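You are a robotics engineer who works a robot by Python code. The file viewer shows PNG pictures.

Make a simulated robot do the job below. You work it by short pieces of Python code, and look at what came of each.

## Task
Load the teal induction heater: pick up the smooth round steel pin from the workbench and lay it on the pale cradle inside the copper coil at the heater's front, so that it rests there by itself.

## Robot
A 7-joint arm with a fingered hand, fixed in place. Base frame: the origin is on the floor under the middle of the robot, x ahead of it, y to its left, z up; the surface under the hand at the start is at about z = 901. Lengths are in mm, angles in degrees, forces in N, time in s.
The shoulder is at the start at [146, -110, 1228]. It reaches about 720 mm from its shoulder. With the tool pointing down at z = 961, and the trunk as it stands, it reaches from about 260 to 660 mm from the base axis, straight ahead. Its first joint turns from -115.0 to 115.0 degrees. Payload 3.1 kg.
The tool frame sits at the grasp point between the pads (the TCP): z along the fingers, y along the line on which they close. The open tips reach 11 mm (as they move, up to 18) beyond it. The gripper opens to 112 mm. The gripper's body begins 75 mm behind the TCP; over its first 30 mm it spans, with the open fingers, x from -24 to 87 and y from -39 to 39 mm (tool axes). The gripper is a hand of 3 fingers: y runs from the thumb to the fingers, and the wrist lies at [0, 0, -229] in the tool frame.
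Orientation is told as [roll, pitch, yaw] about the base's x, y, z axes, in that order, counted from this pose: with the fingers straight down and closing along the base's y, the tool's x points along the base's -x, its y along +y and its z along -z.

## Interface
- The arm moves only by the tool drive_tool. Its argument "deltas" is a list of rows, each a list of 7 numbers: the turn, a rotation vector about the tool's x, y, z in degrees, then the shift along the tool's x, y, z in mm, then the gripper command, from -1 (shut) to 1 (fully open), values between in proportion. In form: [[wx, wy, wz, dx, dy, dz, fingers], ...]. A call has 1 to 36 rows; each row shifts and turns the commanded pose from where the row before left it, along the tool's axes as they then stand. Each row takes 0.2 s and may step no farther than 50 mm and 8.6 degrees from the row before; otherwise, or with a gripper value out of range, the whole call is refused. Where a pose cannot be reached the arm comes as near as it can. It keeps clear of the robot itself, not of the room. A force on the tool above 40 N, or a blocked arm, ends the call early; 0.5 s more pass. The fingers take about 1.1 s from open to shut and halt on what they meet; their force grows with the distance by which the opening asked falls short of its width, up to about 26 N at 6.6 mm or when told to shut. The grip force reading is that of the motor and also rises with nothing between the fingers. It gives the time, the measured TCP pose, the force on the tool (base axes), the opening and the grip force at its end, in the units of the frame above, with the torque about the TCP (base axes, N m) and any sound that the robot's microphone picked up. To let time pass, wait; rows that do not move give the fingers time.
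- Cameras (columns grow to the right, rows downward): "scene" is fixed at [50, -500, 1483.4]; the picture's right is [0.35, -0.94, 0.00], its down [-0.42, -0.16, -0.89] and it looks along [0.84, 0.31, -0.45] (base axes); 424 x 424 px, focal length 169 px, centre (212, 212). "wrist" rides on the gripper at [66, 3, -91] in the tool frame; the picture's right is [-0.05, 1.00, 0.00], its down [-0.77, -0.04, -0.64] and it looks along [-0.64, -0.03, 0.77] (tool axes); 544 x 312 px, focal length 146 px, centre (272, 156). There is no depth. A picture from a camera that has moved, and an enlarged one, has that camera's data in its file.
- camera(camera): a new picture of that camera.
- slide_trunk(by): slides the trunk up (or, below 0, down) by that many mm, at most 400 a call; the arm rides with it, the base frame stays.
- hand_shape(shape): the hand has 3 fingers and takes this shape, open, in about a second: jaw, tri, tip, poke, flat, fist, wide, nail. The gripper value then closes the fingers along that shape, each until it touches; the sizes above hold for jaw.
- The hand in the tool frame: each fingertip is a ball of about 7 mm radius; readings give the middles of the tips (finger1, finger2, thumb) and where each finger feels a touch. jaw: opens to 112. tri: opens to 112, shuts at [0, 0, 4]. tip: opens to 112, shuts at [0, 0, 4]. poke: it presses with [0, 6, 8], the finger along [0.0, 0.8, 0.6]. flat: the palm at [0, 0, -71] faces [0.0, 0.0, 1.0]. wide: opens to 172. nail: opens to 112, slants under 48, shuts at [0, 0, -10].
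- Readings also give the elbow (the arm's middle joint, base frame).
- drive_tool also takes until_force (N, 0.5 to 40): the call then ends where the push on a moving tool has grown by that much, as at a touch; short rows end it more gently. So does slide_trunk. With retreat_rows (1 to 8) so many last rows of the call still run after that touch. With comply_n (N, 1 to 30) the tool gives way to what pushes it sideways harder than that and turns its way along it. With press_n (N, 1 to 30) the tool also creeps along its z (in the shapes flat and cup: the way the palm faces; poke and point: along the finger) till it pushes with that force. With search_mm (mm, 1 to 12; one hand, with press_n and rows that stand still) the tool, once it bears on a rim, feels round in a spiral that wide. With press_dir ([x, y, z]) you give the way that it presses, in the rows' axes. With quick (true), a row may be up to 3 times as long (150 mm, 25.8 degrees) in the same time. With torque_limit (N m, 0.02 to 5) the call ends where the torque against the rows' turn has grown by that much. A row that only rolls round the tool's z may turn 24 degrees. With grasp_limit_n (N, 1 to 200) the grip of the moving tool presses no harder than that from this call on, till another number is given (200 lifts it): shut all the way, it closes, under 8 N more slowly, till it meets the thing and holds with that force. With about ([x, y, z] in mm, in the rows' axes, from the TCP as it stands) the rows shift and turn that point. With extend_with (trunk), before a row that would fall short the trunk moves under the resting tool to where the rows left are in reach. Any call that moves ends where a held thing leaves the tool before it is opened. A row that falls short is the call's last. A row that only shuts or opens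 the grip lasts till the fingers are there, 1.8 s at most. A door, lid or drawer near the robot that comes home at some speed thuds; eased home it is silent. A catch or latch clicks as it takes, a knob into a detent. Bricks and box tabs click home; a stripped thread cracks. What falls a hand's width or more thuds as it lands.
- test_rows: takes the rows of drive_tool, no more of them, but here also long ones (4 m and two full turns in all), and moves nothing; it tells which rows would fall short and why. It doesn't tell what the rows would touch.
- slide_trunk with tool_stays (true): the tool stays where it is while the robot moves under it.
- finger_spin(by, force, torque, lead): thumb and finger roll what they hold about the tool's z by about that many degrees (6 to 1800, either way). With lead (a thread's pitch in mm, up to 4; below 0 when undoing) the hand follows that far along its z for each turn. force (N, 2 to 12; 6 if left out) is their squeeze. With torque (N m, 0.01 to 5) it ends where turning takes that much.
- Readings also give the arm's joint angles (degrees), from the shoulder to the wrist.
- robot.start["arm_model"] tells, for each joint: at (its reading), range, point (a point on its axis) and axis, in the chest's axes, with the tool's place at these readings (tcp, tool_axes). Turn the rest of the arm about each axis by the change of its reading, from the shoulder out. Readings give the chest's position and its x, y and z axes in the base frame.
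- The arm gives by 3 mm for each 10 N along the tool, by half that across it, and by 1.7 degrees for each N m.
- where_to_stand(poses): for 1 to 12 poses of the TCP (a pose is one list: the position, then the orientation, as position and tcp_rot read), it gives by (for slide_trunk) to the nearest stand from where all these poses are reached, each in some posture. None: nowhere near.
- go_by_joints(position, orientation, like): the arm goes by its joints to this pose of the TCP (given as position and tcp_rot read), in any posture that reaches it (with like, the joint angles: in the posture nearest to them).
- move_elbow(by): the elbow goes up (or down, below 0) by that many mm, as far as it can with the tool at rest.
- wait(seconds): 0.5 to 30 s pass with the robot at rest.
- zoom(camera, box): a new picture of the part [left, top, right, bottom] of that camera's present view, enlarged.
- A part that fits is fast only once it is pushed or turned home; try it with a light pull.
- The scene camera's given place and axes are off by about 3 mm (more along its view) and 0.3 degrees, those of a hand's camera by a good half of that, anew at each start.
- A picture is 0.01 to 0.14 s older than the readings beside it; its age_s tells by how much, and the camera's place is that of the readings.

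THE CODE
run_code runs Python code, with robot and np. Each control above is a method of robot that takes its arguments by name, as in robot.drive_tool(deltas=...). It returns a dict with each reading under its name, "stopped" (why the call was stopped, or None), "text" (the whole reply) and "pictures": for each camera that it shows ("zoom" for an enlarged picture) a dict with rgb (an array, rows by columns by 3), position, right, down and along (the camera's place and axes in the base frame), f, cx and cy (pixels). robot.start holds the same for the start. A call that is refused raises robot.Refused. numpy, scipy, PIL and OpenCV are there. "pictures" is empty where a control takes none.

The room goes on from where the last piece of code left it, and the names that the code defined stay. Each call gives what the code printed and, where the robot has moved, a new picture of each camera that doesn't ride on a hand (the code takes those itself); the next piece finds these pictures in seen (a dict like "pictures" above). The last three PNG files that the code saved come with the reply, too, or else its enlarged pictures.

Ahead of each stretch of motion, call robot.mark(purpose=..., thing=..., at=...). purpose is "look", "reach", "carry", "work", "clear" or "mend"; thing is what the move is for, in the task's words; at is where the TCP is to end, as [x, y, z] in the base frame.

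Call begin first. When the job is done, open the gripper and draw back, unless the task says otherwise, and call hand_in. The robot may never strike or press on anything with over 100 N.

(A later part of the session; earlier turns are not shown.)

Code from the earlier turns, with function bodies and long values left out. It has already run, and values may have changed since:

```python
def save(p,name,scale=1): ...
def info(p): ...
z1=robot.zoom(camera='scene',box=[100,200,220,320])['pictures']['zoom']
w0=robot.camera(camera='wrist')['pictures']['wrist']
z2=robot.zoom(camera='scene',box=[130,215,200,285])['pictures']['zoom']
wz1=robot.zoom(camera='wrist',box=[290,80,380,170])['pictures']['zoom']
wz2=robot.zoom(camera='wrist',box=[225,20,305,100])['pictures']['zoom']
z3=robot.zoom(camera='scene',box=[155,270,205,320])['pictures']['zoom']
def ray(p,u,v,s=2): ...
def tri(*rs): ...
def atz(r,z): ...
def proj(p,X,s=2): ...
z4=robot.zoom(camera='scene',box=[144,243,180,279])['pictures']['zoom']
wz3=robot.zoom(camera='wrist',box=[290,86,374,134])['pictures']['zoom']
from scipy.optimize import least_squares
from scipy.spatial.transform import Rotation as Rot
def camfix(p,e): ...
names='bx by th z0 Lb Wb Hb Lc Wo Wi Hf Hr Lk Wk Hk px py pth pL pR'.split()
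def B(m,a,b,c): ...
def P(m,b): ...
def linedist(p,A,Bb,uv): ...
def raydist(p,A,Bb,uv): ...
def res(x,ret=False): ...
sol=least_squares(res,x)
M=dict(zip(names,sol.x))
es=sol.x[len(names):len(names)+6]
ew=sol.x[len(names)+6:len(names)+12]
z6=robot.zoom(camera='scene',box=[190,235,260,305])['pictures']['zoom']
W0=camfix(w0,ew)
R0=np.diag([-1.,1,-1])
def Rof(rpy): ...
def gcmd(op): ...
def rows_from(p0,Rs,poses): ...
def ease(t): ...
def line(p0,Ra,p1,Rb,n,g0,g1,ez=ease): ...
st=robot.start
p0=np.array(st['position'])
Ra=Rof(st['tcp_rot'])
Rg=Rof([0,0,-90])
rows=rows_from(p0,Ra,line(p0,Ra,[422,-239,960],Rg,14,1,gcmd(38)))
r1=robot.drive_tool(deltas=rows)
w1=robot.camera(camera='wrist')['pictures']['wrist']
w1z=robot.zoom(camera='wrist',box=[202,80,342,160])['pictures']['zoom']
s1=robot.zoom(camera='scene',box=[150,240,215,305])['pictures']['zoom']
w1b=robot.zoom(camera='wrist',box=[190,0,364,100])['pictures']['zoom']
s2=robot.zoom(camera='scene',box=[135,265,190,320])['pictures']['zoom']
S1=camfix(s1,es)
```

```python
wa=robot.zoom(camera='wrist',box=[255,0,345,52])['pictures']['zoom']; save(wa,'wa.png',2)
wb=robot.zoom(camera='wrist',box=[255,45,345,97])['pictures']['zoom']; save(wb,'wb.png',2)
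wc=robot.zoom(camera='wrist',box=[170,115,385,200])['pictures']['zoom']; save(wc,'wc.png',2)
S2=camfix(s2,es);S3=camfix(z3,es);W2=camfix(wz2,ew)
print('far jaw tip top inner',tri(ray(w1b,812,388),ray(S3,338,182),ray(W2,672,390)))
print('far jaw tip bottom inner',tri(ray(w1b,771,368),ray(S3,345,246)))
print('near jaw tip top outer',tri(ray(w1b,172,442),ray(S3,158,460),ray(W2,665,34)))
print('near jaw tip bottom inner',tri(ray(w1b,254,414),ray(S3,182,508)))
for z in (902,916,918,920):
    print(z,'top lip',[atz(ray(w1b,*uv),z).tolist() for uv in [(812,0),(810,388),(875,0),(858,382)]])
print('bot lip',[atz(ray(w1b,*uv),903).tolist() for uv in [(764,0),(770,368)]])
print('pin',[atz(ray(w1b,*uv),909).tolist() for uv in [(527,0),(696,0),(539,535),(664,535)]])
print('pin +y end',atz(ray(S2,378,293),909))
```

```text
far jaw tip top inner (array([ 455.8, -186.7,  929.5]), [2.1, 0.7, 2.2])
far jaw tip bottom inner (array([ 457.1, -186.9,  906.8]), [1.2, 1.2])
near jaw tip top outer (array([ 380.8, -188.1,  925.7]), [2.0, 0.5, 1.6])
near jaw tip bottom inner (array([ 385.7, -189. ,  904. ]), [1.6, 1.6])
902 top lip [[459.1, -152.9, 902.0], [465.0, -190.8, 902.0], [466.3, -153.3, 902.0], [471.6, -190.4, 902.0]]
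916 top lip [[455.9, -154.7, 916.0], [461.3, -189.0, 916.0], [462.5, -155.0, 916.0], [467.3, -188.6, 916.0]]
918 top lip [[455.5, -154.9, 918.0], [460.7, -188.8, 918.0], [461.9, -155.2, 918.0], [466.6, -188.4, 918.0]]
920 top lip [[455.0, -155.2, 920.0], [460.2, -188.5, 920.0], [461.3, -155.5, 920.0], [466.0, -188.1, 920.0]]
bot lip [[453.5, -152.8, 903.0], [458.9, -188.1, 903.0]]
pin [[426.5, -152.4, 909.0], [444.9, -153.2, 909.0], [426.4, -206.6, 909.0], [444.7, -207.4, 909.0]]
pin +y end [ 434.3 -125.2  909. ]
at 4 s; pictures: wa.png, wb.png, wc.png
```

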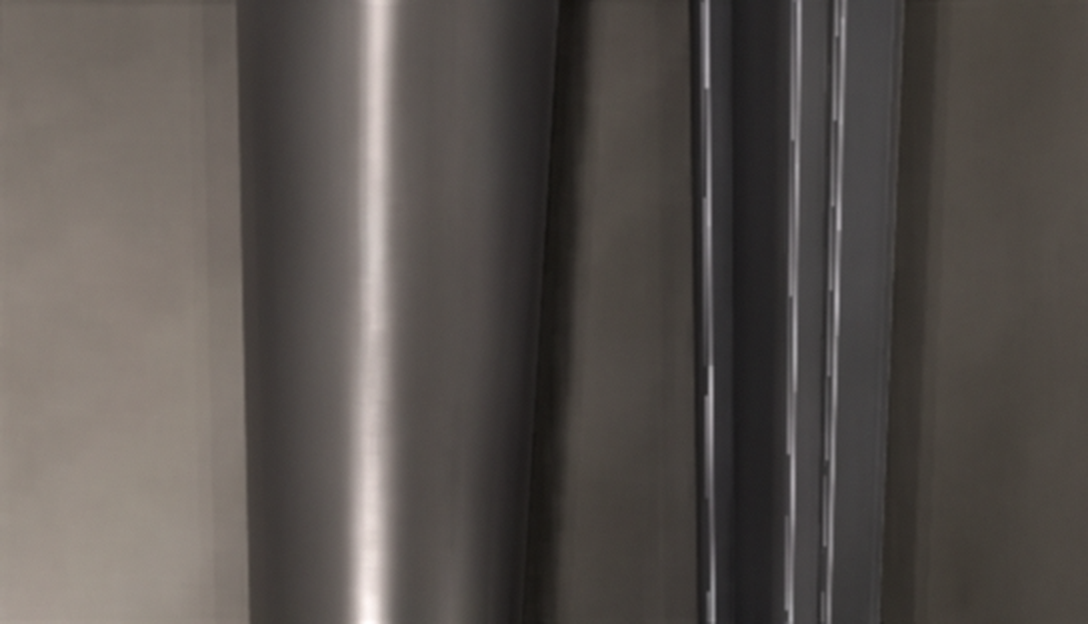

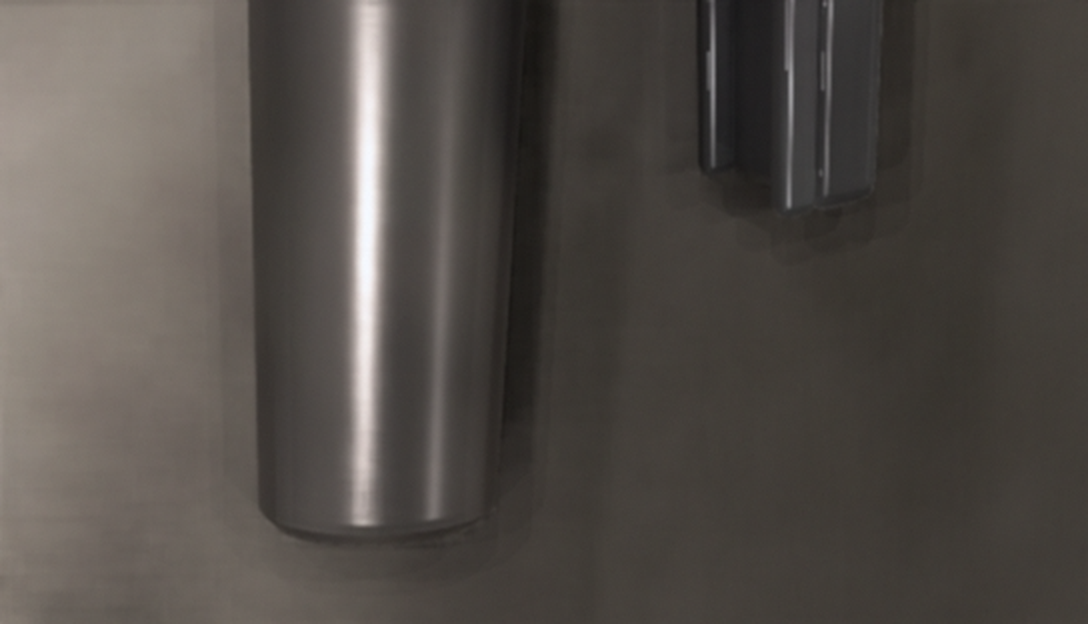

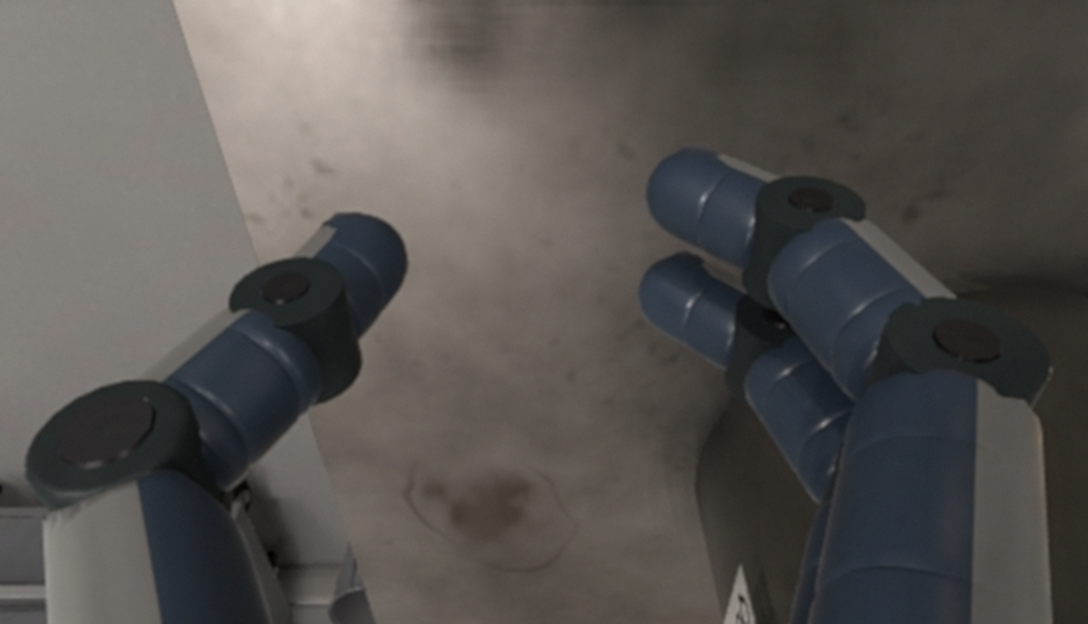

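```python
def totool(p,r):
    R=Rof(r['tcp_rot']);t=np.array(r['position']);q=dict(p)
    q['position']=R.T@(np.array(p['position'])-t)
    for k in('right','down','along'): q[k]=R.T@np.array(p[k])
    return q
WC=totool(wc,r1); print(info(WC))
def atx(r,x):
    o,d=r; return np.round(o+d*(x-o[0])/d[0],1)
for t in r1['fingertips']: print(t,proj(WC,t))
for x in (17,18,19): print('f dip',atx(ray(WC,810,200),x),'f pip',atx(ray(WC,966,340),x+1))
for x in (8,9,10): print('t dip',atx(ray(WC,285,288),x),'t pip',atx(ray(WC,98,430),x+1))
print('tip centres',atx(ray(WC,692,194),10),atx(ray(WC,679,294),-10),atx(ray(WC,362,258),0))
S1=camfix(s1,es)
Rr=Rof(r1['tcp_rot'])
for t in r1['fingertips']: print(proj(S1,np.array(r1['position'])+Rr@np.array(t)))
print('t dip',Rr.T@(tri(ray(S1,367,668),ray(wc,285,288))[0]-r1['position']))
```

```text
{'position': [66.614, 4.5548, -92.1761], 'right': [-0.0462, 0.9989, 0.0005], 'down': [-0.7706, -0.0353, -0.6363], 'along': [-0.6355, -0.0297, 0.7714], 'f': 368.4, 'cx': 258.1, 'cy': 152.2, 'rgb': (312, 544, 3)}
[9.9, 25.2, 4.5] [672.17258421 180.22246128]
[-10.0, 25.4, 4.2] [663.09060621 286.21391408]
[-0.4, -25.8, 4.5] [346.57825683 249.45196538]
f dip [ 17.   38.6 -13.7] f pip [ 18.   44.7 -40.8]
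f dip [ 18.   37.9 -15.3] f pip [ 19.   43.8 -41.8]
f dip [ 19.   37.2 -16.9] f pip [ 20.   43.  -42.9]
t dip [  8.  -28.7 -15.9] t pip [  9.  -42.3 -40.6]
t dip [  9.  -28.1 -17.2] t pip [ 10.  -41.5 -41.5]
t dip [ 10.  -27.5 -18.5] t pip [ 11.  -40.7 -42.4]
tip centres [10.  27.4  0.2] [-10.   27.7   2. ] [  0.  -22.7   1.4]
[416.83235215 532.39327497]
[477.37454881 550.18073562]
[358.08125056 685.06486245]
t dip [ -2.82632541 -30.41528356  -5.85682599]
at 4 s; pictures: none, as the robot has not moved
```

```python
print(robot.test_rows(deltas=[[0,0,0,0,0,0,gcmd(38)]])['text'])
p1=np.array(r1['position']);R1=Rof(r1['tcp_rot']);Re=Rof([0,0,-180])
rows=rows_from(p1,R1,line(p1,R1,[433.5,-167,948],Re,14,gcmd(38),gcmd(94)))
print(np.round(rows,1))
print(robot.test_rows(deltas=rows)['text'])
rows2=rows+rows_from([433.5,-167,948],Re,[([433.5,-167,917],Re,0.5),([433.5,-167,1000],Re,0.5),([542,-68,1010],Re,0.5),([542,-68,967],Re,0.5),([520,-68,1090],Re,0.5)])
print(robot.test_rows(deltas=rows2)['text'])
S2a=camfix(z2,es); W0=camfix(w0,ew)
print('HOT label',tri(ray(camfix(z1,es),698,279),ray(camfix(wz1,ew),162,577)))
print('green',tri(ray(camfix(z1,es),693,130),ray(W0,559,401)))
print('black knob',tri(ray(camfix(z1,es),583,170),ray(W0,620,367)))
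for x in (645,655): print('blue',atx(ray(S2a,437,80),x),'black',atx(ray(S2a,633,115),x))
print('panel',atx(ray(S2a,480,55),678),atx(ray(S2a,675,100),678))
```

```text
every row is in reach
fingertips at the last pose, as now bent (base frame): [[445.0, -228.0, 957.0], [445.0, -248.0, 957.0], [394.0, -238.0, 957.0]]
[[-0.  -0.   3.9  3.1  0.6  0.6 -0.3]
 [-0.  -0.   5.1  4.   0.5  0.7 -0.2]
 [-0.  -0.   6.   4.8  0.2  0.9 -0.2]
 [-0.  -0.   6.8  5.5 -0.4  1.  -0.1]
 [-0.  -0.   7.4  5.8 -1.1  1.1  0. ]
 [-0.  -0.   7.8  6.  -2.   1.1  0.1]
 [-0.  -0.   8.   5.8 -2.8  1.1  0.2]
 [-0.  -0.   8.   5.3 -3.6  1.1  0.3]
 [-0.  -0.   7.8  4.7 -4.2  1.1  0.4]
 [-0.  -0.   7.4  3.8 -4.6  1.1  0.4]
 [-0.  -0.   6.8  3.  -4.6  1.   0.5]
 [-0.  -0.   6.   2.1 -4.4  0.9  0.6]
 [-0.  -0.   5.1  1.4 -3.8  0.7  0.6]
 [-0.  -0.   3.9  0.8 -3.   0.5  0.7]]
every row is in reach
fingertips at the last pose, as now bent (base frame): [[444.0, -192.0, 944.0], [424.0, -192.0, 944.0], [434.0, -141.0, 944.0]]
every row is in reach
fingertips at the last pose, as now bent (base frame): [[530.0, -92.0, 1086.0], [510.0, -92.0, 1086.0], [520.0, -41.0, 1086.0]]
HOT label (array([ 678.5, -194. ,  981.3]), [0.9, 0.9])
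green (array([ 671.6, -199.8, 1107. ]), [0.1, 0.1])
black knob (array([ 647.9, -130.8, 1078.9]), [2.9, 2.9])
blue [ 645.   -39.5 1073. ] black [ 645.  -128.9 1074.8]
blue [ 655.   -31.8 1066.1] black [ 655.  -122.6 1067.9]
panel [ 678.   -37.4 1066.7] [ 678.  -128.5 1063.1]
at 4 s; pictures: scene
```

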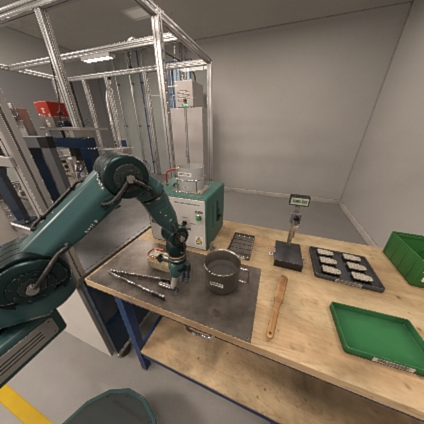

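```python
robot.mark(purpose='reach',thing='steel pin',at=[433.5,-167,917])
r2=robot.drive_tool(deltas=rows); print(r2['text'])
w2=robot.camera(camera='wrist')['pictures']['wrist']; print(info(w2)); save(w2,'w2.png',2)
w2z=robot.zoom(camera='wrist',box=[182,70,362,174])['pictures']['zoom']; print(info(w2z)); save(w2z,'w2z.png',2)
s3=robot.zoom(camera='scene',box=[135,255,190,310])['pictures']['zoom']; print(info(s3)); save(s3,'s3.png',2)
```

```text
time: 7.3
position: [434.9, -166.0, 948.0]
tcp_rot: [0.1, 0.2, -179.9]
ft_force: [0.4, 0.3, 0.5]
moment: [0.0, 0.0, 0.04]
opening: 92.7
grip_force: 0.1
shape: jaw
fingertips: [[10.3, 52.9, 4.7], [-9.6, 54.2, 5.9], [-0.4, -54.4, 4.1]]
joint angles: [27.8, -5.8, 44.3, 124.0, 0.0, 11.4, 68.1]
elbow: [360.4, -135.9, 1393.1]
joints allow a turn about the tool's z of: [110.0, -250.0]
trunk travel left (down, up): [-825.0, 165.0]
chest position: [2.1, -1.2, 1247.7]
chest axes: [[1.0, 0.0, -0.0016], [0.0, 1.0, 0.0001], [0.0016, -0.0001, 1.0]]
{'position': [501.8, -168.7, 1038.3], 'right': [-0.0464, -0.9989, 0.0014], 'down': [-0.7737, 0.0369, 0.6325], 'along': [-0.6319, 0.0283, -0.7746], 'f': 145.6, 'cx': 272.0, 'cy': 156.0, 'rgb': (312, 544, 3)}
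{'position': [501.8, -168.7, 1038.3], 'right': [-0.0464, -0.9989, 0.0014], 'down': [-0.7737, 0.0369, 0.6325], 'along': [-0.6319, 0.0283, -0.7746], 'f': 436.8, 'cx': 272.0, 'cy': 258.0, 'rgb': (312, 544, 3)}
{'position': [50.0, -500.0, 1483.4], 'right': [0.3511, -0.9363, 0.0], 'down': [-0.4211, -0.1579, -0.8931], 'along': [0.8363, 0.3136, -0.4498], 'f': 1304.4, 'cx': 593.6, 'cy': -331.5, 'rgb': (424, 424, 3)}
at 7 s; pictures: scene, w2.png, w2z.png, s3.png
```

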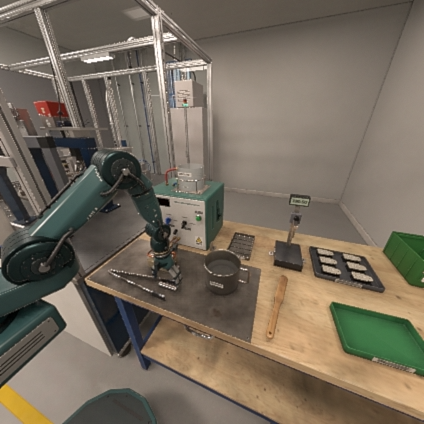

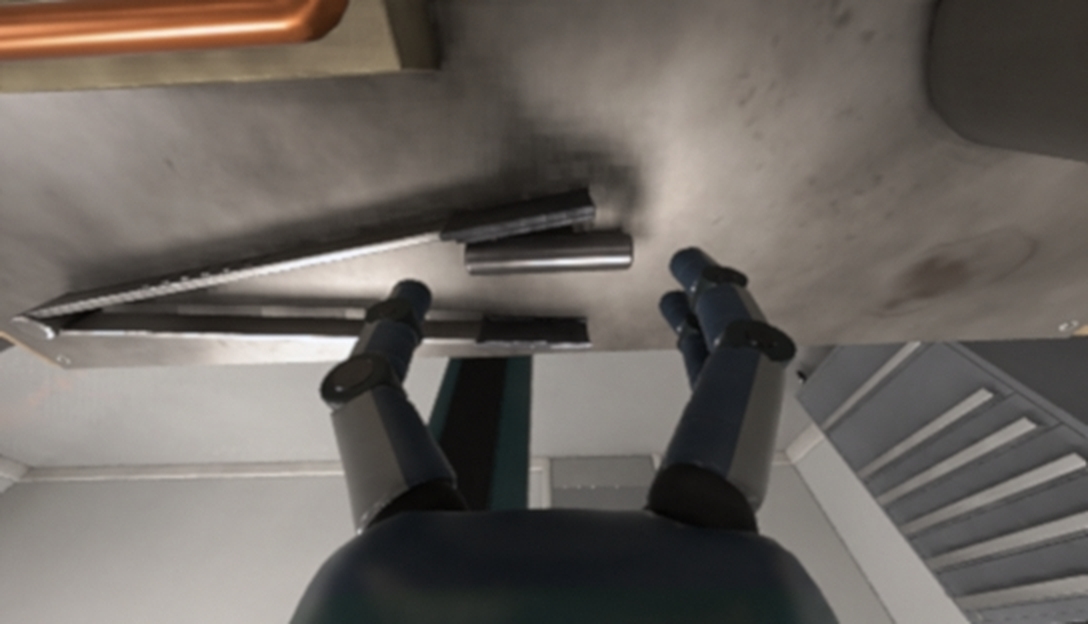

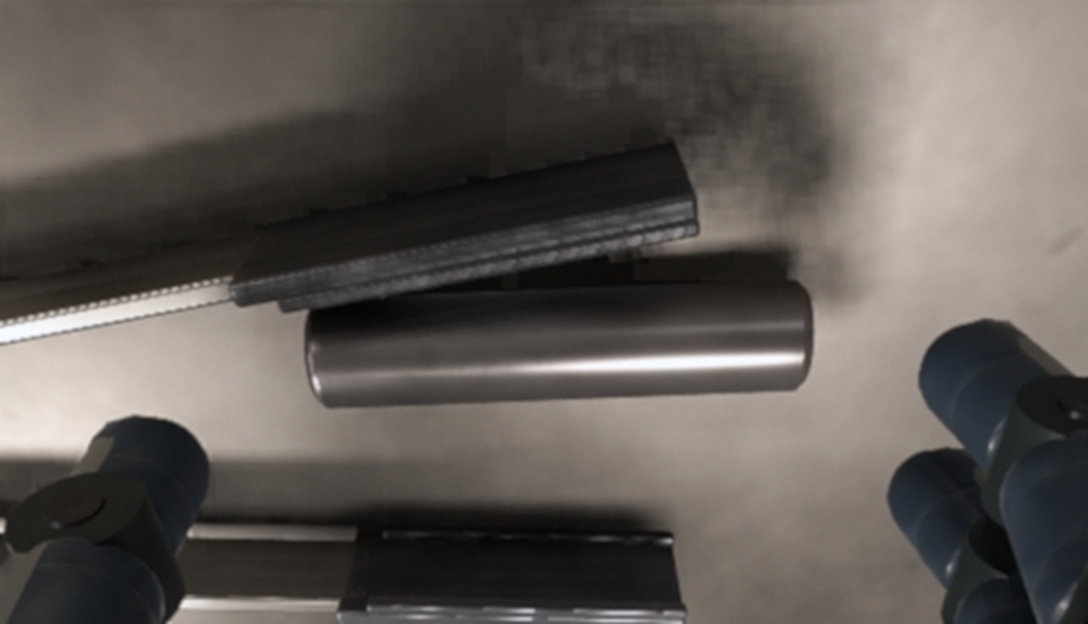

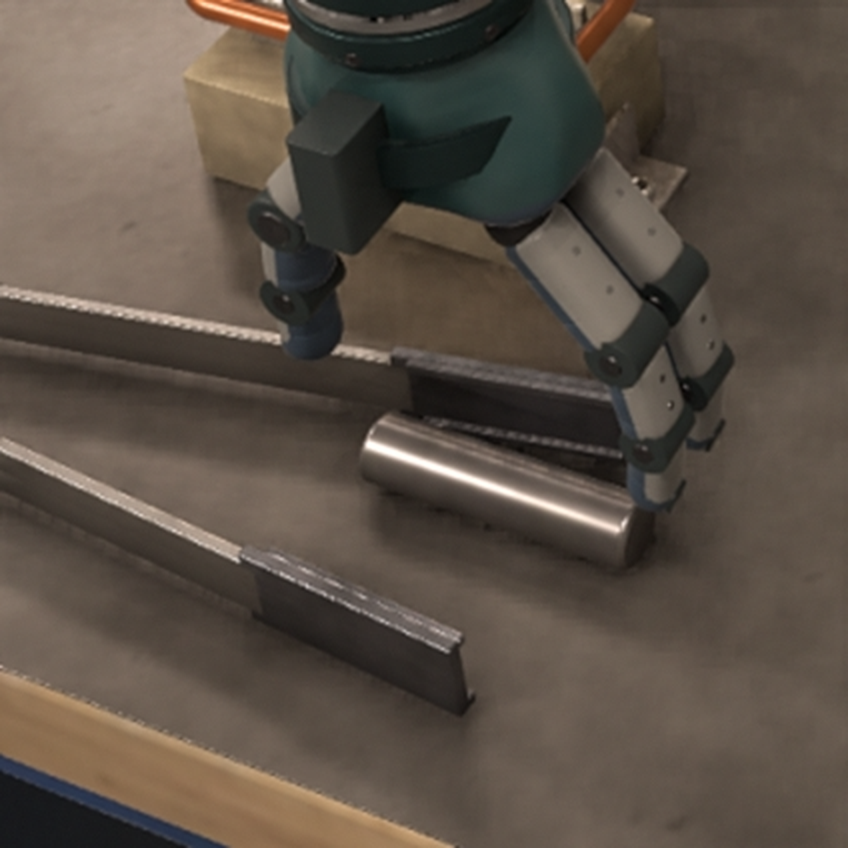

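```python
def wfix(p,e,n=np.zeros(6)):
    C=np.c_[p['right'],p['down'],p['along']]
    return camfix(p,np.r_[C@e[:3]+n[:3],C@e[3:]+n[3:]])
def tipsW(r):
    R=Rof(r['tcp_rot']); return [np.array(r['position'])+R@np.array(t) for t in r['fingertips']]
names2=names+['qx','qy','qth']
def Q(m,b):
    t=np.radians(m['qth']); return np.array([m['qx']-b*np.sin(t),m['qy']+b*np.cos(t),m['z0']+m['pR']])
def res2(x):
    n=len(names2); m=dict(zip(names2,x[:n])); es=x[n:n+6]; ew=x[n+6:n+12]; nv=x[n+12:n+30].reshape(3,6); ex=x[n+30:]
    S4,S3,S2,SS1,SS3=[camfix(p,es) for p in (z4,z3,z2,s1,s3)]
    W3,W2,W1,W0=[wfix(p,ew,nv[0]) for p in (wz3,wz2,wz1,w0)]
    V1b,V1c,V1z=[wfix(p,ew,nv[1]) for p in (w1b,wc,w1z)]
    V2,V2z=[wfix(p,ew,nv[2]) for p in (w2,w2z)]
    r=[]
    def o(p,X,uv,s=2.): r.extend((proj(p,X)-uv)/s)
    Lb,Wb,Hb,Lc,Wo,Wi,Hf,Hr,Lk,Wk,Hk=[m[k] for k in 'Lb Wb Hb Lc Wo Wi Hf Hr Lk Wk Hk'.split()]
    o(S4,B(m,-Wb,Lb,Hb),(68,400));o(W3,B(m,-Wb,Lb,Hb),(889,97))
    o(S4,B(m,-Wb,-Lb,Hb),(594,553));o(W3,B(m,-Wb,-Lb,Hb),(214,126))
    o(S4,B(m,-Wb,-Lb,0),(615,703));o(W3,B(m,-Wb,-Lb,0),(179,67))
    o(S4,B(m,-Wb,Lb,0),(107,549));o(W3,B(m,-Wb,Lb,0),(799,35))
    o(S4,B(m,Wb,-Lb,Hb),(786,310))
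    r.append(linedist(W3,B(m,Wb,-Lb,Hb),B(m,Wb,Lb,Hb),(520,469))/2)
    o(W3,B(m,-Wo,Lc,Hr),(840,242));o(W3,B(m,-Wi,Lc,Hr),(835,258));o(W3,B(m,-Wo,-Lc,Hr),(277,267));o(W3,B(m,-Wi,-Lc,Hr),(276,284))
    o(W3,B(m,Wi,-Lc,Hr),(258,417));o(W3,B(m,Wo,-Lc,Hr),(257,432));o(W3,B(m,Wi,Lc,Hr),(795,394));o(W3,B(m,Wo,Lc,Hr),(792,408))
    o(S4,B(m,Wo,Lc,Hr),(259,177));o(S4,B(m,Wi,Lc,Hr),(251,186));o(S4,B(m,Wo,-Lc,Hr),(683,290));o(S4,B(m,Wi,-Lc,Hr),(677,300))
    o(S4,B(m,-Wi,Lc,Hr),(167,266));o(S4,B(m,-Wo,Lc,Hr),(159,275));o(S4,B(m,-Wi,-Lc,Hr),(601,387))
    o(S4,B(m,-Wo,-Lc,Hb),(603,464),4);o(S4,B(m,-Wo,Lc,Hb),(175,341),4)
    o(S4,B(m,Wi,Lc,Hf),(254,213),4);o(S4,B(m,Wi,-Lc,Hf),(679,322),4)
    c=[B(m,-Wk,-Lk,Hk),B(m,-Wk,Lk,Hk),B(m,Wk,Lk,Hk),B(m,Wk,-Lk,Hk)]
    for p,i,j,uv in [(W3,0,1,(400,207)),(W3,0,1,(800,188)),(W3,1,2,(904,320)),(W3,2,3,(730,478)),(W3,2,3,(320,496)),(W3,3,0,(201,370)),
                     (S4,0,1,(200,320)),(S4,0,1,(480,402)),(S4,1,2,(158,192)),(S4,2,3,(340,138)),(S4,2,3,(650,221)),(S4,3,0,(692,345)),(V2,0,1,(100,33)),(V2,0,1,(250,24))]:
        r.append(linedist(p,c[i],c[j],uv)/2)
    o(V2,B(m,-Wb,-Lb,Hb),(401,69),1.5);o(V2,B(m,-Wb,-Lb,0),(441,68),1.5)
    r.append(linedist(V2,B(m,-Wb,-Lb,Hb),B(m,-Wb,Lb,Hb),(10,92))/1.5)
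    A_,B_=P(m,-m['pL']),P(m,m['pL'])
    o(S3,A_,(624,477),3);o(W2,A_,(326,260),3);o(S3,B_,(314,375),4);o(W2,B_,(618,246),3)
    for p,uv in [(W2,(350,220)),(W2,(590,206)),(W2,(350,298)),(W2,(590,287)),(S3,(350,340)),(S3,(600,423)),(S3,(330,424)),(S3,(580,512))]:
        r.append((raydist(p,A_,B_,uv)-m['pR'])/0.4)
    A_,B_=Q(m,-m['pL']),Q(m,m['pL'])
    for p,uv in [(V1b,(527,2)),(V1b,(696,2)),(V1b,(539,535)),(V1b,(664,535)),(V2z,(420,294)),(V2z,(780,281)),(V2z,(340,408)),(V2z,(785,391)),(SS3,(400,496)),(SS3,(600,562))]:
        r.append((raydist(p,A_,B_,uv)-m['pR'])/0.3)
    def rim(p,b):
        c=Q(m,b); return np.array([proj(p,c+(m['pR']-0.8)*np.array([np.cos(a),0,np.sin(a)])) for a in np.linspace(0,2*np.pi,72)])
    r.append((rim(V2z,m['pL'])[:,0].min()-305)/2); r.append((rim(V2z,-m['pL'])[:,0].max()-813)/2)
    r.append((rim(V1b,-m['pL'])[:,1].max()-562)/2)
    r.append((rim(SS3,m['pL'])[:,0].min()-361)/2); r.append((rim(SS3,-m['pL'])[:,0].max()-655)/3)
    ms=np.array([ex[0],ex[1],m['z0']+1.5]); o(S2,ms,(110,299));o(W1,ms,(980,402))
    ms=np.array([ex[2],ex[3],m['z0']+1.5]); o(W0,ms,(959,4),1.5);o(V2,ms,(64,359),1.5)
    ms=np.array([ex[4],ex[5],m['z0']+1.5]); o(W0,ms,(244,44),1.5);o(V2,ms,(1068,326),1.5)
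    dz=np.array([0,0,ex[6]])
    T=tipsW(r1)
    for t,uv in zip(T,[(692,194),(679,294),(362,258)]): o(V1c,t+dz,uv,6)
    for t,uv in zip(T,[(413,528),(474,548),(355,688)]): o(SS1,t+dz,uv,3)
    T=tipsW(r2)
    for t,uv in zip(T,[(977,375),(937,495),(153,468)]): o(V2z,t+dz,uv,7)
    for t,uv in zip(T,[(697,424),(657,484),(311,331)]): o(SS3,t+dz,uv,4)
    r.append(ex[6]/1.5)
    r.extend(es[:3]/3);r.extend(es[3:]/0.3);r.extend(ew[:3]/1.7);r.extend(ew[3:]/0.2);r.append((m['z0']-901)/2)
    for v in nv: r.extend(v[:3]/0.6); r.extend(v[3:]/0.1)
    return np.array(r)
x=np.r_[[M[k] for k in names],434,-167,0,es,np.zeros(6),np.zeros(18),660,180,350,180,350,-480,0]
sol2=least_squares(res2,x)
sd=np.sqrt(np.diag(np.linalg.inv(sol2.jac.T@sol2.jac)))
M2=dict(zip(names2,sol2.x))
for i,k in enumerate(names2): print(k,round(sol2.x[i],2),'+-',round(sd[i],2))
np.set_printoptions(suppress=True,linewidth=150)
print(np.round(sol2.x[len(names2):],2)); print(np.round(sol2.fun,1), sol2.cost)
```

```text
bx 540.84 +- 0.58
by -70.11 +- 0.61
th 0.1 +- 0.17
z0 900.24 +- 1.08
Lb 59.38 +- 0.21
Wb 34.8 +- 0.17
Hb 38.72 +- 0.37
Lc 49.54 +- 0.18
Wo 15.6 +- 0.15
Wi 12.83 +- 0.14
Hf 50.5 +- 0.79
Hr 56.63 +- 0.35
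Lk 62.34 +- 0.28
Wk 27.35 +- 0.16
Hk 60.84 +- 0.38
px 420.86 +- 0.35
py -240.55 +- 0.53
pth 0.01 +- 0.28
pL 39.74 +- 0.22
pR 8.97 +- 0.09
qx 433.39 +- 0.31
qy -166.66 +- 0.34
qth -0.03 +- 0.25
[   3.24    0.23    0.67    0.23    0.15   -0.23   -1.72   -1.08   -1.6    -0.04   -0.     -0.15   -0.26   -0.2    -0.18   -0.07    0.05    0.07
   -0.33    0.18   -0.39    0.02    0.01   -0.02   -0.21   -0.32    0.65   -0.05    0.08   -0.02  658.15  176.7   363.53  177.16  361.94 -498.16
   -0.17]
[ 0.5 -0.9 -0.2 -0.6 -0.6 -0.6  0.4  1.   1.   0.5 -0.2 -0.8 -1.7 -1.1 -1.2  0.1  0.3  0.4  0.2  1.2  0.4  1.3  0.2  0.3  0.8 -0.2 -0.1  0.3  0.4
 -0.1 -0.2 -0.3  0.4 -1.   0.4  0.   0.4 -0.3  0.2 -0.1  0.5 -1.   0.1  0.7  0.4  0.1  0.4  0.3  0.1  0.4  1.2 -0.2  1.3  0.3 -0.7 -0.1  0.6  0.8
  0.6 -0.6  0.4 -0.1  0.4  0.5 -0.9  0.5 -0.5  0.5 -0.1 -0.2 -0.8 -0.2 -0.2 -0.2  1.3  0.5  0.6  0.8  0.8  0.3  0.1 -0.8  0.  -0.4 -0.7 -0.5 -0.8
  0.4 -1.1 -0.1 -0.1 -0.1  0.7  0.6  0.7  0.4  0.5 -0.6  0.1  0.1  1.  -1.3  0.5 -0.1 -0.1 -0.9  0.4  0.6 -0.3  0.4 -0.4 -0.5 -0.8 -0.4 -0.2  0.3
  0.9  0.2  1.5 -1.3 -0.5 -0.9  0.1 -0.  -0.   0.4  0.6  0.2 -0.1  0.  -1.9 -0.5 -0.1  0.7 -0.4  0.8  1.2 -0.8 -1.1  0.3  0.7  0.5  1.  -0.1  1.1
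  0.1  0.2  0.8  0.5 -0.8 -1.  -0.6 -0.9 -0.2 -0.  -0.8 -0.4 -0.4 -0.3 -0.3 -0.7  0.5  0.7 -0.5  0.3 -0.7  0.2  0.1 -0.2 -0.3 -0.5  1.1 -0.5  0.8
 -0.2] 35.18121279357434
at 7 s; pictures: none, as the robot has not moved
```

```python
p2=np.array(r2['position']);R2=Rof(r2['tcp_rot'])
rows=rows_from(p2,R2,line(p2,R2,[433.3,-166.8,918],Re,5,gcmd(94),gcmd(92)))
for r_ in rows: r_[6]=gcmd(94)
r3=robot.drive_tool(deltas=rows,until_force=5); print(r3['text'])
if r3['stopped'] is None:
    r4=robot.drive_tool(deltas=[[0,0,0,0,0,0,-1]],grasp_limit_n=12); print(r4['text'])
w3z=robot.zoom(camera='wrist',box=[172,90,372,204])['pictures']['zoom']; save(w3z,'w3z.png',2)
s4=robot.zoom(camera='scene',box=[140,262,190,312])['pictures']['zoom']; save(s4,'s4.png',2)
```

```text
time: 8.9
position: [433.1, -168.2, 919.1]
tcp_rot: [0.1, 0.2, -179.8]
ft_force: [-1.1, -0.4, -0.1]
moment: [-0.01, 0.03, -0.03]
opening: 92.7
grip_force: 0.0
shape: jaw
fingertips: [[10.3, 52.9, 4.7], [-9.6, 54.2, 5.9], [-0.4, -54.4, 4.1]]
joint angles: [27.8, -5.5, 51.3, 121.5, 0.0, 6.9, 67.7]
elbow: [370.6, -139.8, 1370.6]
joints allow a turn about the tool's z of: [110.0, -250.0]
trunk travel left (down, up): [-825.0, 165.0]
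chest position: [2.3, -1.3, 1247.7]
chest axes: [[1.0, 0.0, -0.0017], [0.0, 1.0, 0.0002], [0.0017, -0.0002, 1.0]]
time: 10.6
position: [433.0, -168.0, 919.5]
tcp_rot: [0.2, 0.3, -179.8]
ft_force: [0.0, -0.3, 0.5]
mean force: [-0.13, -0.04, 0.14]
moment: [-0.01, 0.03, 0.02]
opening: 74.0
grip_force: 12.0
shape: jaw
fingertips: [[10.6, 43.4, 5.2], [-10.2, 42.9, 5.3], [0.3, -45.8, 4.0]]
touch: [[8.0, 38.8, 4.9], [-7.9, 39.1, 4.2], [-0.1, -41.7, 4.0]]
joint angles: [27.8, -5.5, 51.2, 121.5, -0.2, 6.9, 67.8]
elbow: [372.6, -141.0, 1369.7]
joints allow a turn about the tool's z of: [110.0, -250.0]
trunk travel left (down, up): [-825.0, 165.0]
chest position: [2.1, -1.1, 1247.7]
chest axes: [[1.0, 0.0, -0.0016], [0.0, 1.0, 0.0], [0.0016, 0.0, 1.0]]
at 11 s; pictures: scene, w3z.png, s4.png
```

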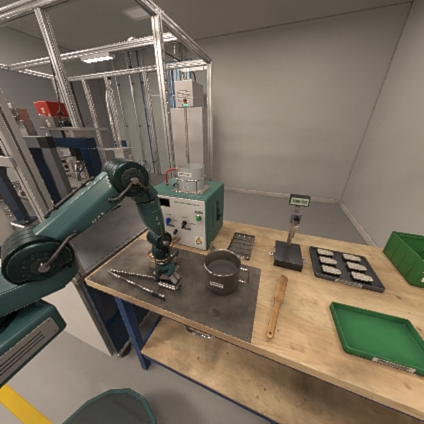

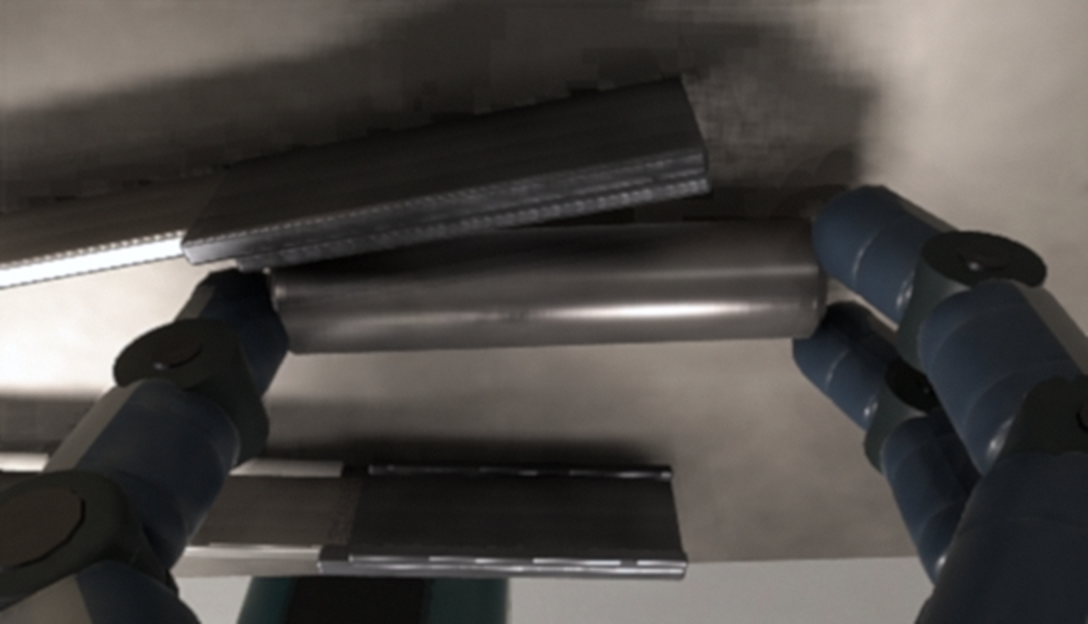

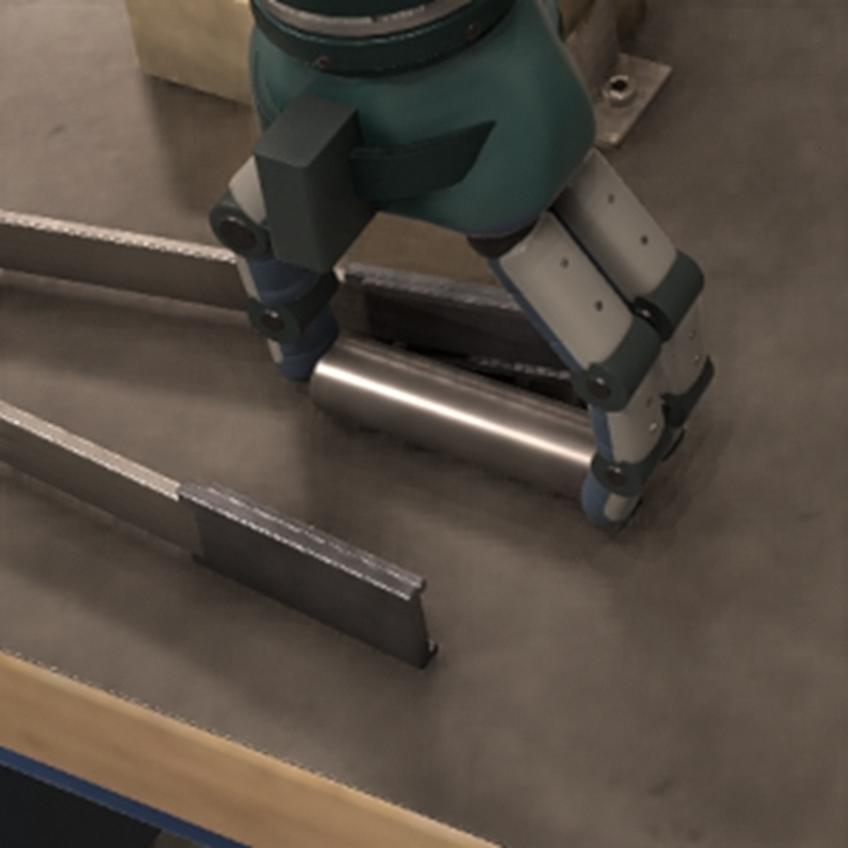

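```python
n=len(names2); es=sol2.x[n:n+6]; ew=sol2.x[n+6:n+12]
V=totool(wfix(w3z,ew),r4); S=totool(camfix(s4,es),r4)
def fitpin(obs,x0=[0,9,0,0],prior=None):
    def f(x):
        A_=np.array([x[0]-x[2],-40,x[1]-x[3]]);B_=np.array([x[0]+x[2],40,x[1]+x[3]])
        r=[(raydist(p,A_,B_,uv)-9)/s for p,uv,s in obs]
        r+= [x[0]/1.0,x[2]/1.0,x[3]/2]
        return r
    s=least_squares(f,x0); return np.round(s.x,1),np.round(s.fun,1)
print(fitpin([(V,(500,229),.3),(V,(780,221),.3),(V,(310,352),.3),(V,(780,339),.3),(S,(340,421),.7),(S,(570,496),.7),(S,(560,398),.7)]))
for t in r4['fingertips']: print(proj(V,t),proj(S,t))
```

```text
(array([ 0.5,  9.7,  0.1, -0.7]), array([-0.2, -0.7, -0.2, -0.8,  0.1,  0.4,  1. ,  0.5,  0.1, -0.3]))
[876.7838621  232.80057484] [657.99568351 425.35691737]
[843.53034483 350.14640786] [609.91278059 497.78742218]
[255.42965102 320.72859118] [311.01369778 350.29678507]
at 11 s; pictures: none, as the robot has not moved
```

```python
def bez(Ps,n,ez):
    Ps=np.array(Ps,float); t=np.linspace(0,1,400)[:,None]
    c=(1-t)**3*Ps[0]+3*(1-t)**2*t*Ps[1]+3*(1-t)*t*t*Ps[2]+t**3*Ps[3]
    s=np.r_[0,np.cumsum(np.linalg.norm(np.diff(c,axis=0),axis=1))]; s/=s[-1]
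    return [np.array([np.interp(ez(i/n),s,c[:,k]) for k in range(3)]) for i in range(1,n+1)]
sm=lambda t:0.8*t*t*(3-2*t)+0.2*t
p4=np.array(r4['position']);R4=Rof(r4['tcp_rot'])
pts=bez([p4,[p4[0]-3,p4[1],1035],[520,-90,1040],[540.5,-71.4,995]],15,sm)
print(np.round(pts,1))
rv=Rot.from_matrix(R4.T@Re).as_rotvec()
rows=rows_from(p4,R4,[(q,R4@Rot.from_rotvec(rv*(i+1)/15).as_matrix(),-1) for i,q in enumerate(pts)])
robot.mark(purpose='carry',thing='steel pin to the cradle in the coil',at=[540.5,-71.4,969.5])
r5=robot.drive_tool(deltas=rows); print(r5['text'])
w5=robot.camera(camera='wrist')['pictures']['wrist']; save(w5,'w5.png',2)
w5z=robot.zoom(camera='wrist',box=[172,80,372,194])['pictures']['zoom']; save(w5z,'w5z.png',2)
s5=robot.zoom(camera='scene',box=[138,232,186,280])['pictures']['zoom']; save(s5,'s5.png',2)
```

```text
[[ 432.9 -167.9  924.6]
 [ 433.1 -167.6  933.7]
 [ 434.1 -166.5  946.1]
 [ 436.6 -163.9  961. ]
 [ 441.5 -159.4  977.1]
 [ 449.3 -152.2  992.7]
 [ 460.3 -142.3 1006. ]
 [ 473.6 -130.5 1015.5]
 [ 488.1 -117.7 1020.4]
 [ 502.3 -105.2 1021.1]
 [ 515.2  -93.9 1018.2]
 [ 525.8  -84.5 1012.6]
 [ 533.6  -77.6 1005.7]
 [ 538.3  -73.4  999.2]
 [ 540.5  -71.4  995. ]]
time: 14.7
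position: [541.1, -72.6, 993.3]
tcp_rot: [-0.3, -0.1, 179.7]
ft_force: [0.4, 0.1, -1.1]
moment: [-0.04, 0.01, -0.01]
opening: 73.5
grip_force: 11.9
shape: jaw
fingertips: [[10.6, 43.4, 5.2], [-10.2, 42.9, 5.3], [0.3, -45.8, 4.0]]
touch: [[8.1, 38.5, 6.6], [-7.9, 39.5, 5.6], [0.2, -41.0, 2.3]]
joint angles: [17.0, -11.5, 45.0, 100.4, 0.4, 34.6, 84.6]
elbow: [383.9, -58.9, 1389.6]
joints allow a turn about the tool's z of: [90.0, -260.0]
trunk travel left (down, up): [-825.0, 165.0]
chest position: [3.1, 0.7, 1248.3]
chest axes: [[1.0, 0.0, -0.0022], [0.0, 1.0, -0.0005], [0.0022, 0.0005, 1.0]]
at 15 s; pictures: scene, w5.png, w5z.png, s5.png
```

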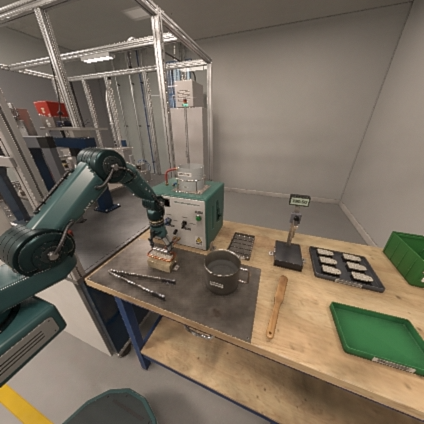

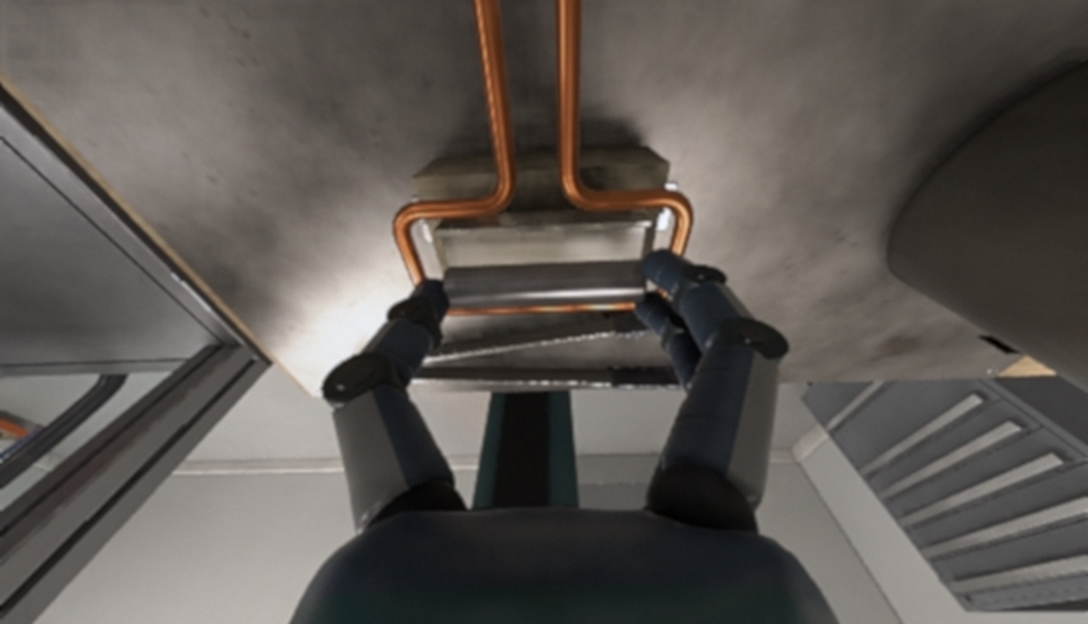

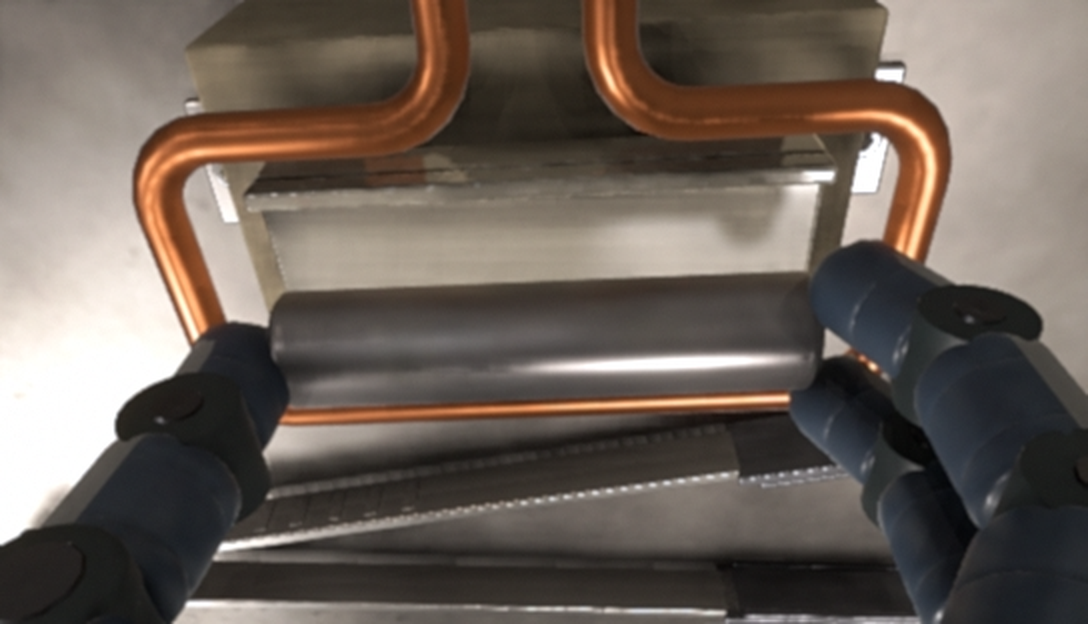

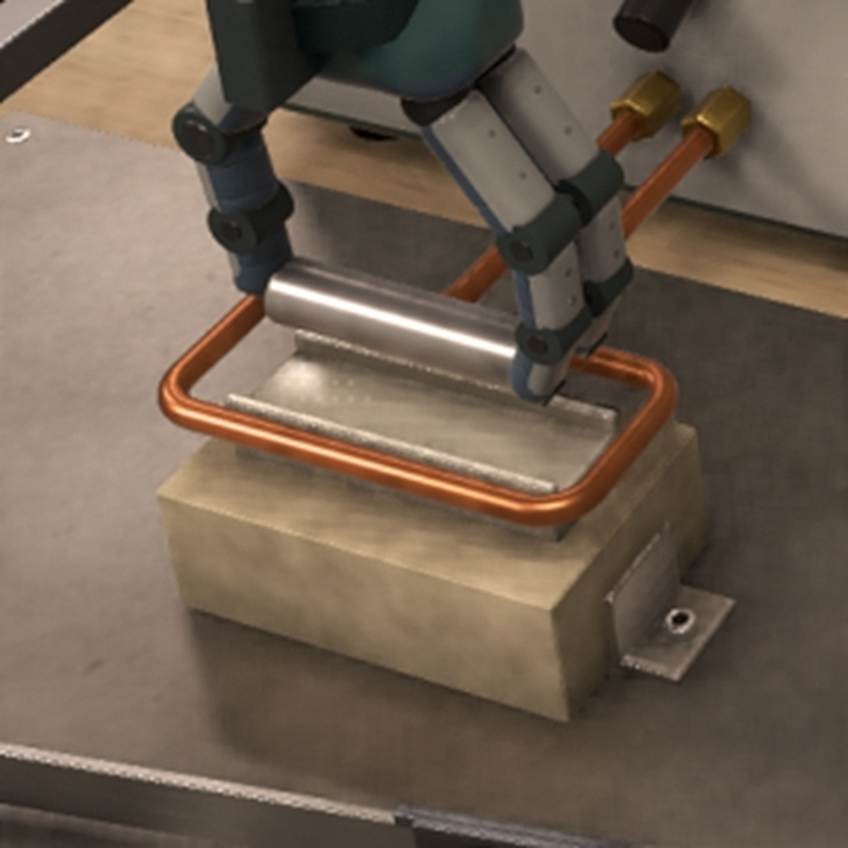

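```python
Vw=wfix(w5z,ew); Sw=camfix(s5,es); m=M2
V=totool(Vw,r5); S=totool(Sw,r5)
print('pin in hand',fitpin([(V,(300,291),.3),(V,(780,272),.3),(V,(310,408),.3),(V,(780,392),.3),(S,(290,330),.7),(S,(500,386),.7),(S,(500,312),.7)]))
zr=m['z0']+m['Hr']; zk=m['z0']+m['Hk']
print('far rail (wrist)',[atz(ray(Vw,*uv),zr).tolist() for uv in [(246,196),(247,211),(835,169),(833,183)]])
print('model far rail',[np.round(B(m,a,b,m['Hr']),1).tolist() for a,b in [(m['Wo'],m['Lc']),(m['Wi'],m['Lc']),(m['Wo'],-m['Lc']),(m['Wi'],-m['Lc'])]])
print('coil',[atz(ray(Vw,*uv),zk).tolist() for uv in [(280,136),(780,107),(180,260),(916,210)]])
print('model coil',np.round(B(m,m['Wk'],m['Lk'],m['Hk']),1),np.round(B(m,-m['Wk'],-m['Lk'],m['Hk']),1))
print('pin ends',atx(ray(V,272,345),0.5),atx(ray(V,822,335),0.5))
print('scene rails',[atz(ray(Sw,*uv),zr).tolist() for uv in [(230,394),(556,484),(616,411),(299,329)]])
for t in r5['fingertips']: print(proj(V,t),proj(S,t))
```

```text
pin in hand (array([ 1. , 10.4,  0.1, -0.2]), array([ 0.2,  0.3,  0.1,  0.2, -0.1, -0.5, -0.3,  1. ,  0.1, -0.1]))
far rail (wrist) [[556.4, -20.4, 956.9], [553.7, -19.8, 956.9], [556.5, -119.3, 956.9], [554.0, -119.4, 956.9]]
model far rail [[556.4, -20.5, 956.9], [553.6, -20.5, 956.9], [556.5, -119.6, 956.9], [553.8, -119.6, 956.9]]
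coil [[567.7, -30.4, 961.1], [568.5, -107.6, 961.1], [547.2, -7.3, 961.1], [550.6, -132.4, 961.1]]
model coil [568.1  -7.7 961.1] [ 513.6 -132.5  961.1]
pin ends [  0.5 -45.1  13. ] [ 0.5 40.4 10.1]
scene rails [[527.9, -20.0, 956.9], [528.2, -119.3, 956.9], [556.9, -118.8, 956.9], [555.8, -20.6, 956.9]]
[866.69947    293.40136488] [581.8236651  327.29168137]
[834.62274959 408.73468985] [533.68231749 378.35896198]
[252.31440979 380.22895023] [265.11683491 268.73568911]
at 15 s; pictures: none, as the robot has not moved
```

```python
p5=np.array(r5['position']);R5=Rof(r5['tcp_rot'])
zs=[989,984,979,975.5,973,971.5,970.5,969.5,968.5,967.5]
rv=Rot.from_matrix(R5.T@Re).as_rotvec()
poses=[]
for i,z in enumerate(zs):
    s=min(1,(i+1)/3)
    poses.append((np.array([p5[0]+(540.4-p5[0])*s,p5[1]+(-71.4-p5[1])*s,z]),R5@Rot.from_rotvec(rv*s).as_matrix(),-1))
r6=robot.drive_tool(deltas=rows_from(p5,R5,poses),until_force=2.5); print(r6['stopped']); print(r6['text'])
w6z=robot.zoom(camera='wrist',box=[172,90,372,204])['pictures']['zoom']; save(w6z,'w6z.png',2)
s6=robot.zoom(camera='scene',box=[138,232,186,280])['pictures']['zoom']; save(s6,'s6.png',2)
```

```text
stopped in row 10: the force on the tool changed by as much as was asked; the commanded pose now lies on the row's line, as far along as the tool got
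time: 17.1
position: [540.0, -72.6, 970.3]
tcp_rot: [0.4, 0.0, -179.9]
ft_force: [-1.0, 0.0, -1.8]
moment: [-0.04, -0.02, 0.03]
opening: 73.5
grip_force: 12.1
shape: jaw
fingertips: [[10.6, 43.4, 5.2], [-10.2, 42.9, 5.3], [0.3, -45.8, 4.0]]
touch: [[8.1, 38.9, 6.0], [-8.4, 38.6, 6.1], [-0.1, -40.9, 2.4]]
joint angles: [16.4, -11.4, 48.9, 100.0, -0.6, 30.9, 85.4]
elbow: [392.2, -57.6, 1378.0]
joints allow a turn about the tool's z of: [90.0, -270.0]
trunk travel left (down, up): [-825.0, 165.0]
chest position: [2.9, 0.7, 1248.3]
chest axes: [[1.0, 0.0, -0.002], [0.0, 1.0, -0.0005], [0.002, 0.0005, 1.0]]
stopped in row 10: the force on the tool changed by as much as was asked; the commanded pose now lies on the row's line, as far along as the tool got
at 17 s; pictures: scene, w6z.png, s6.png
```

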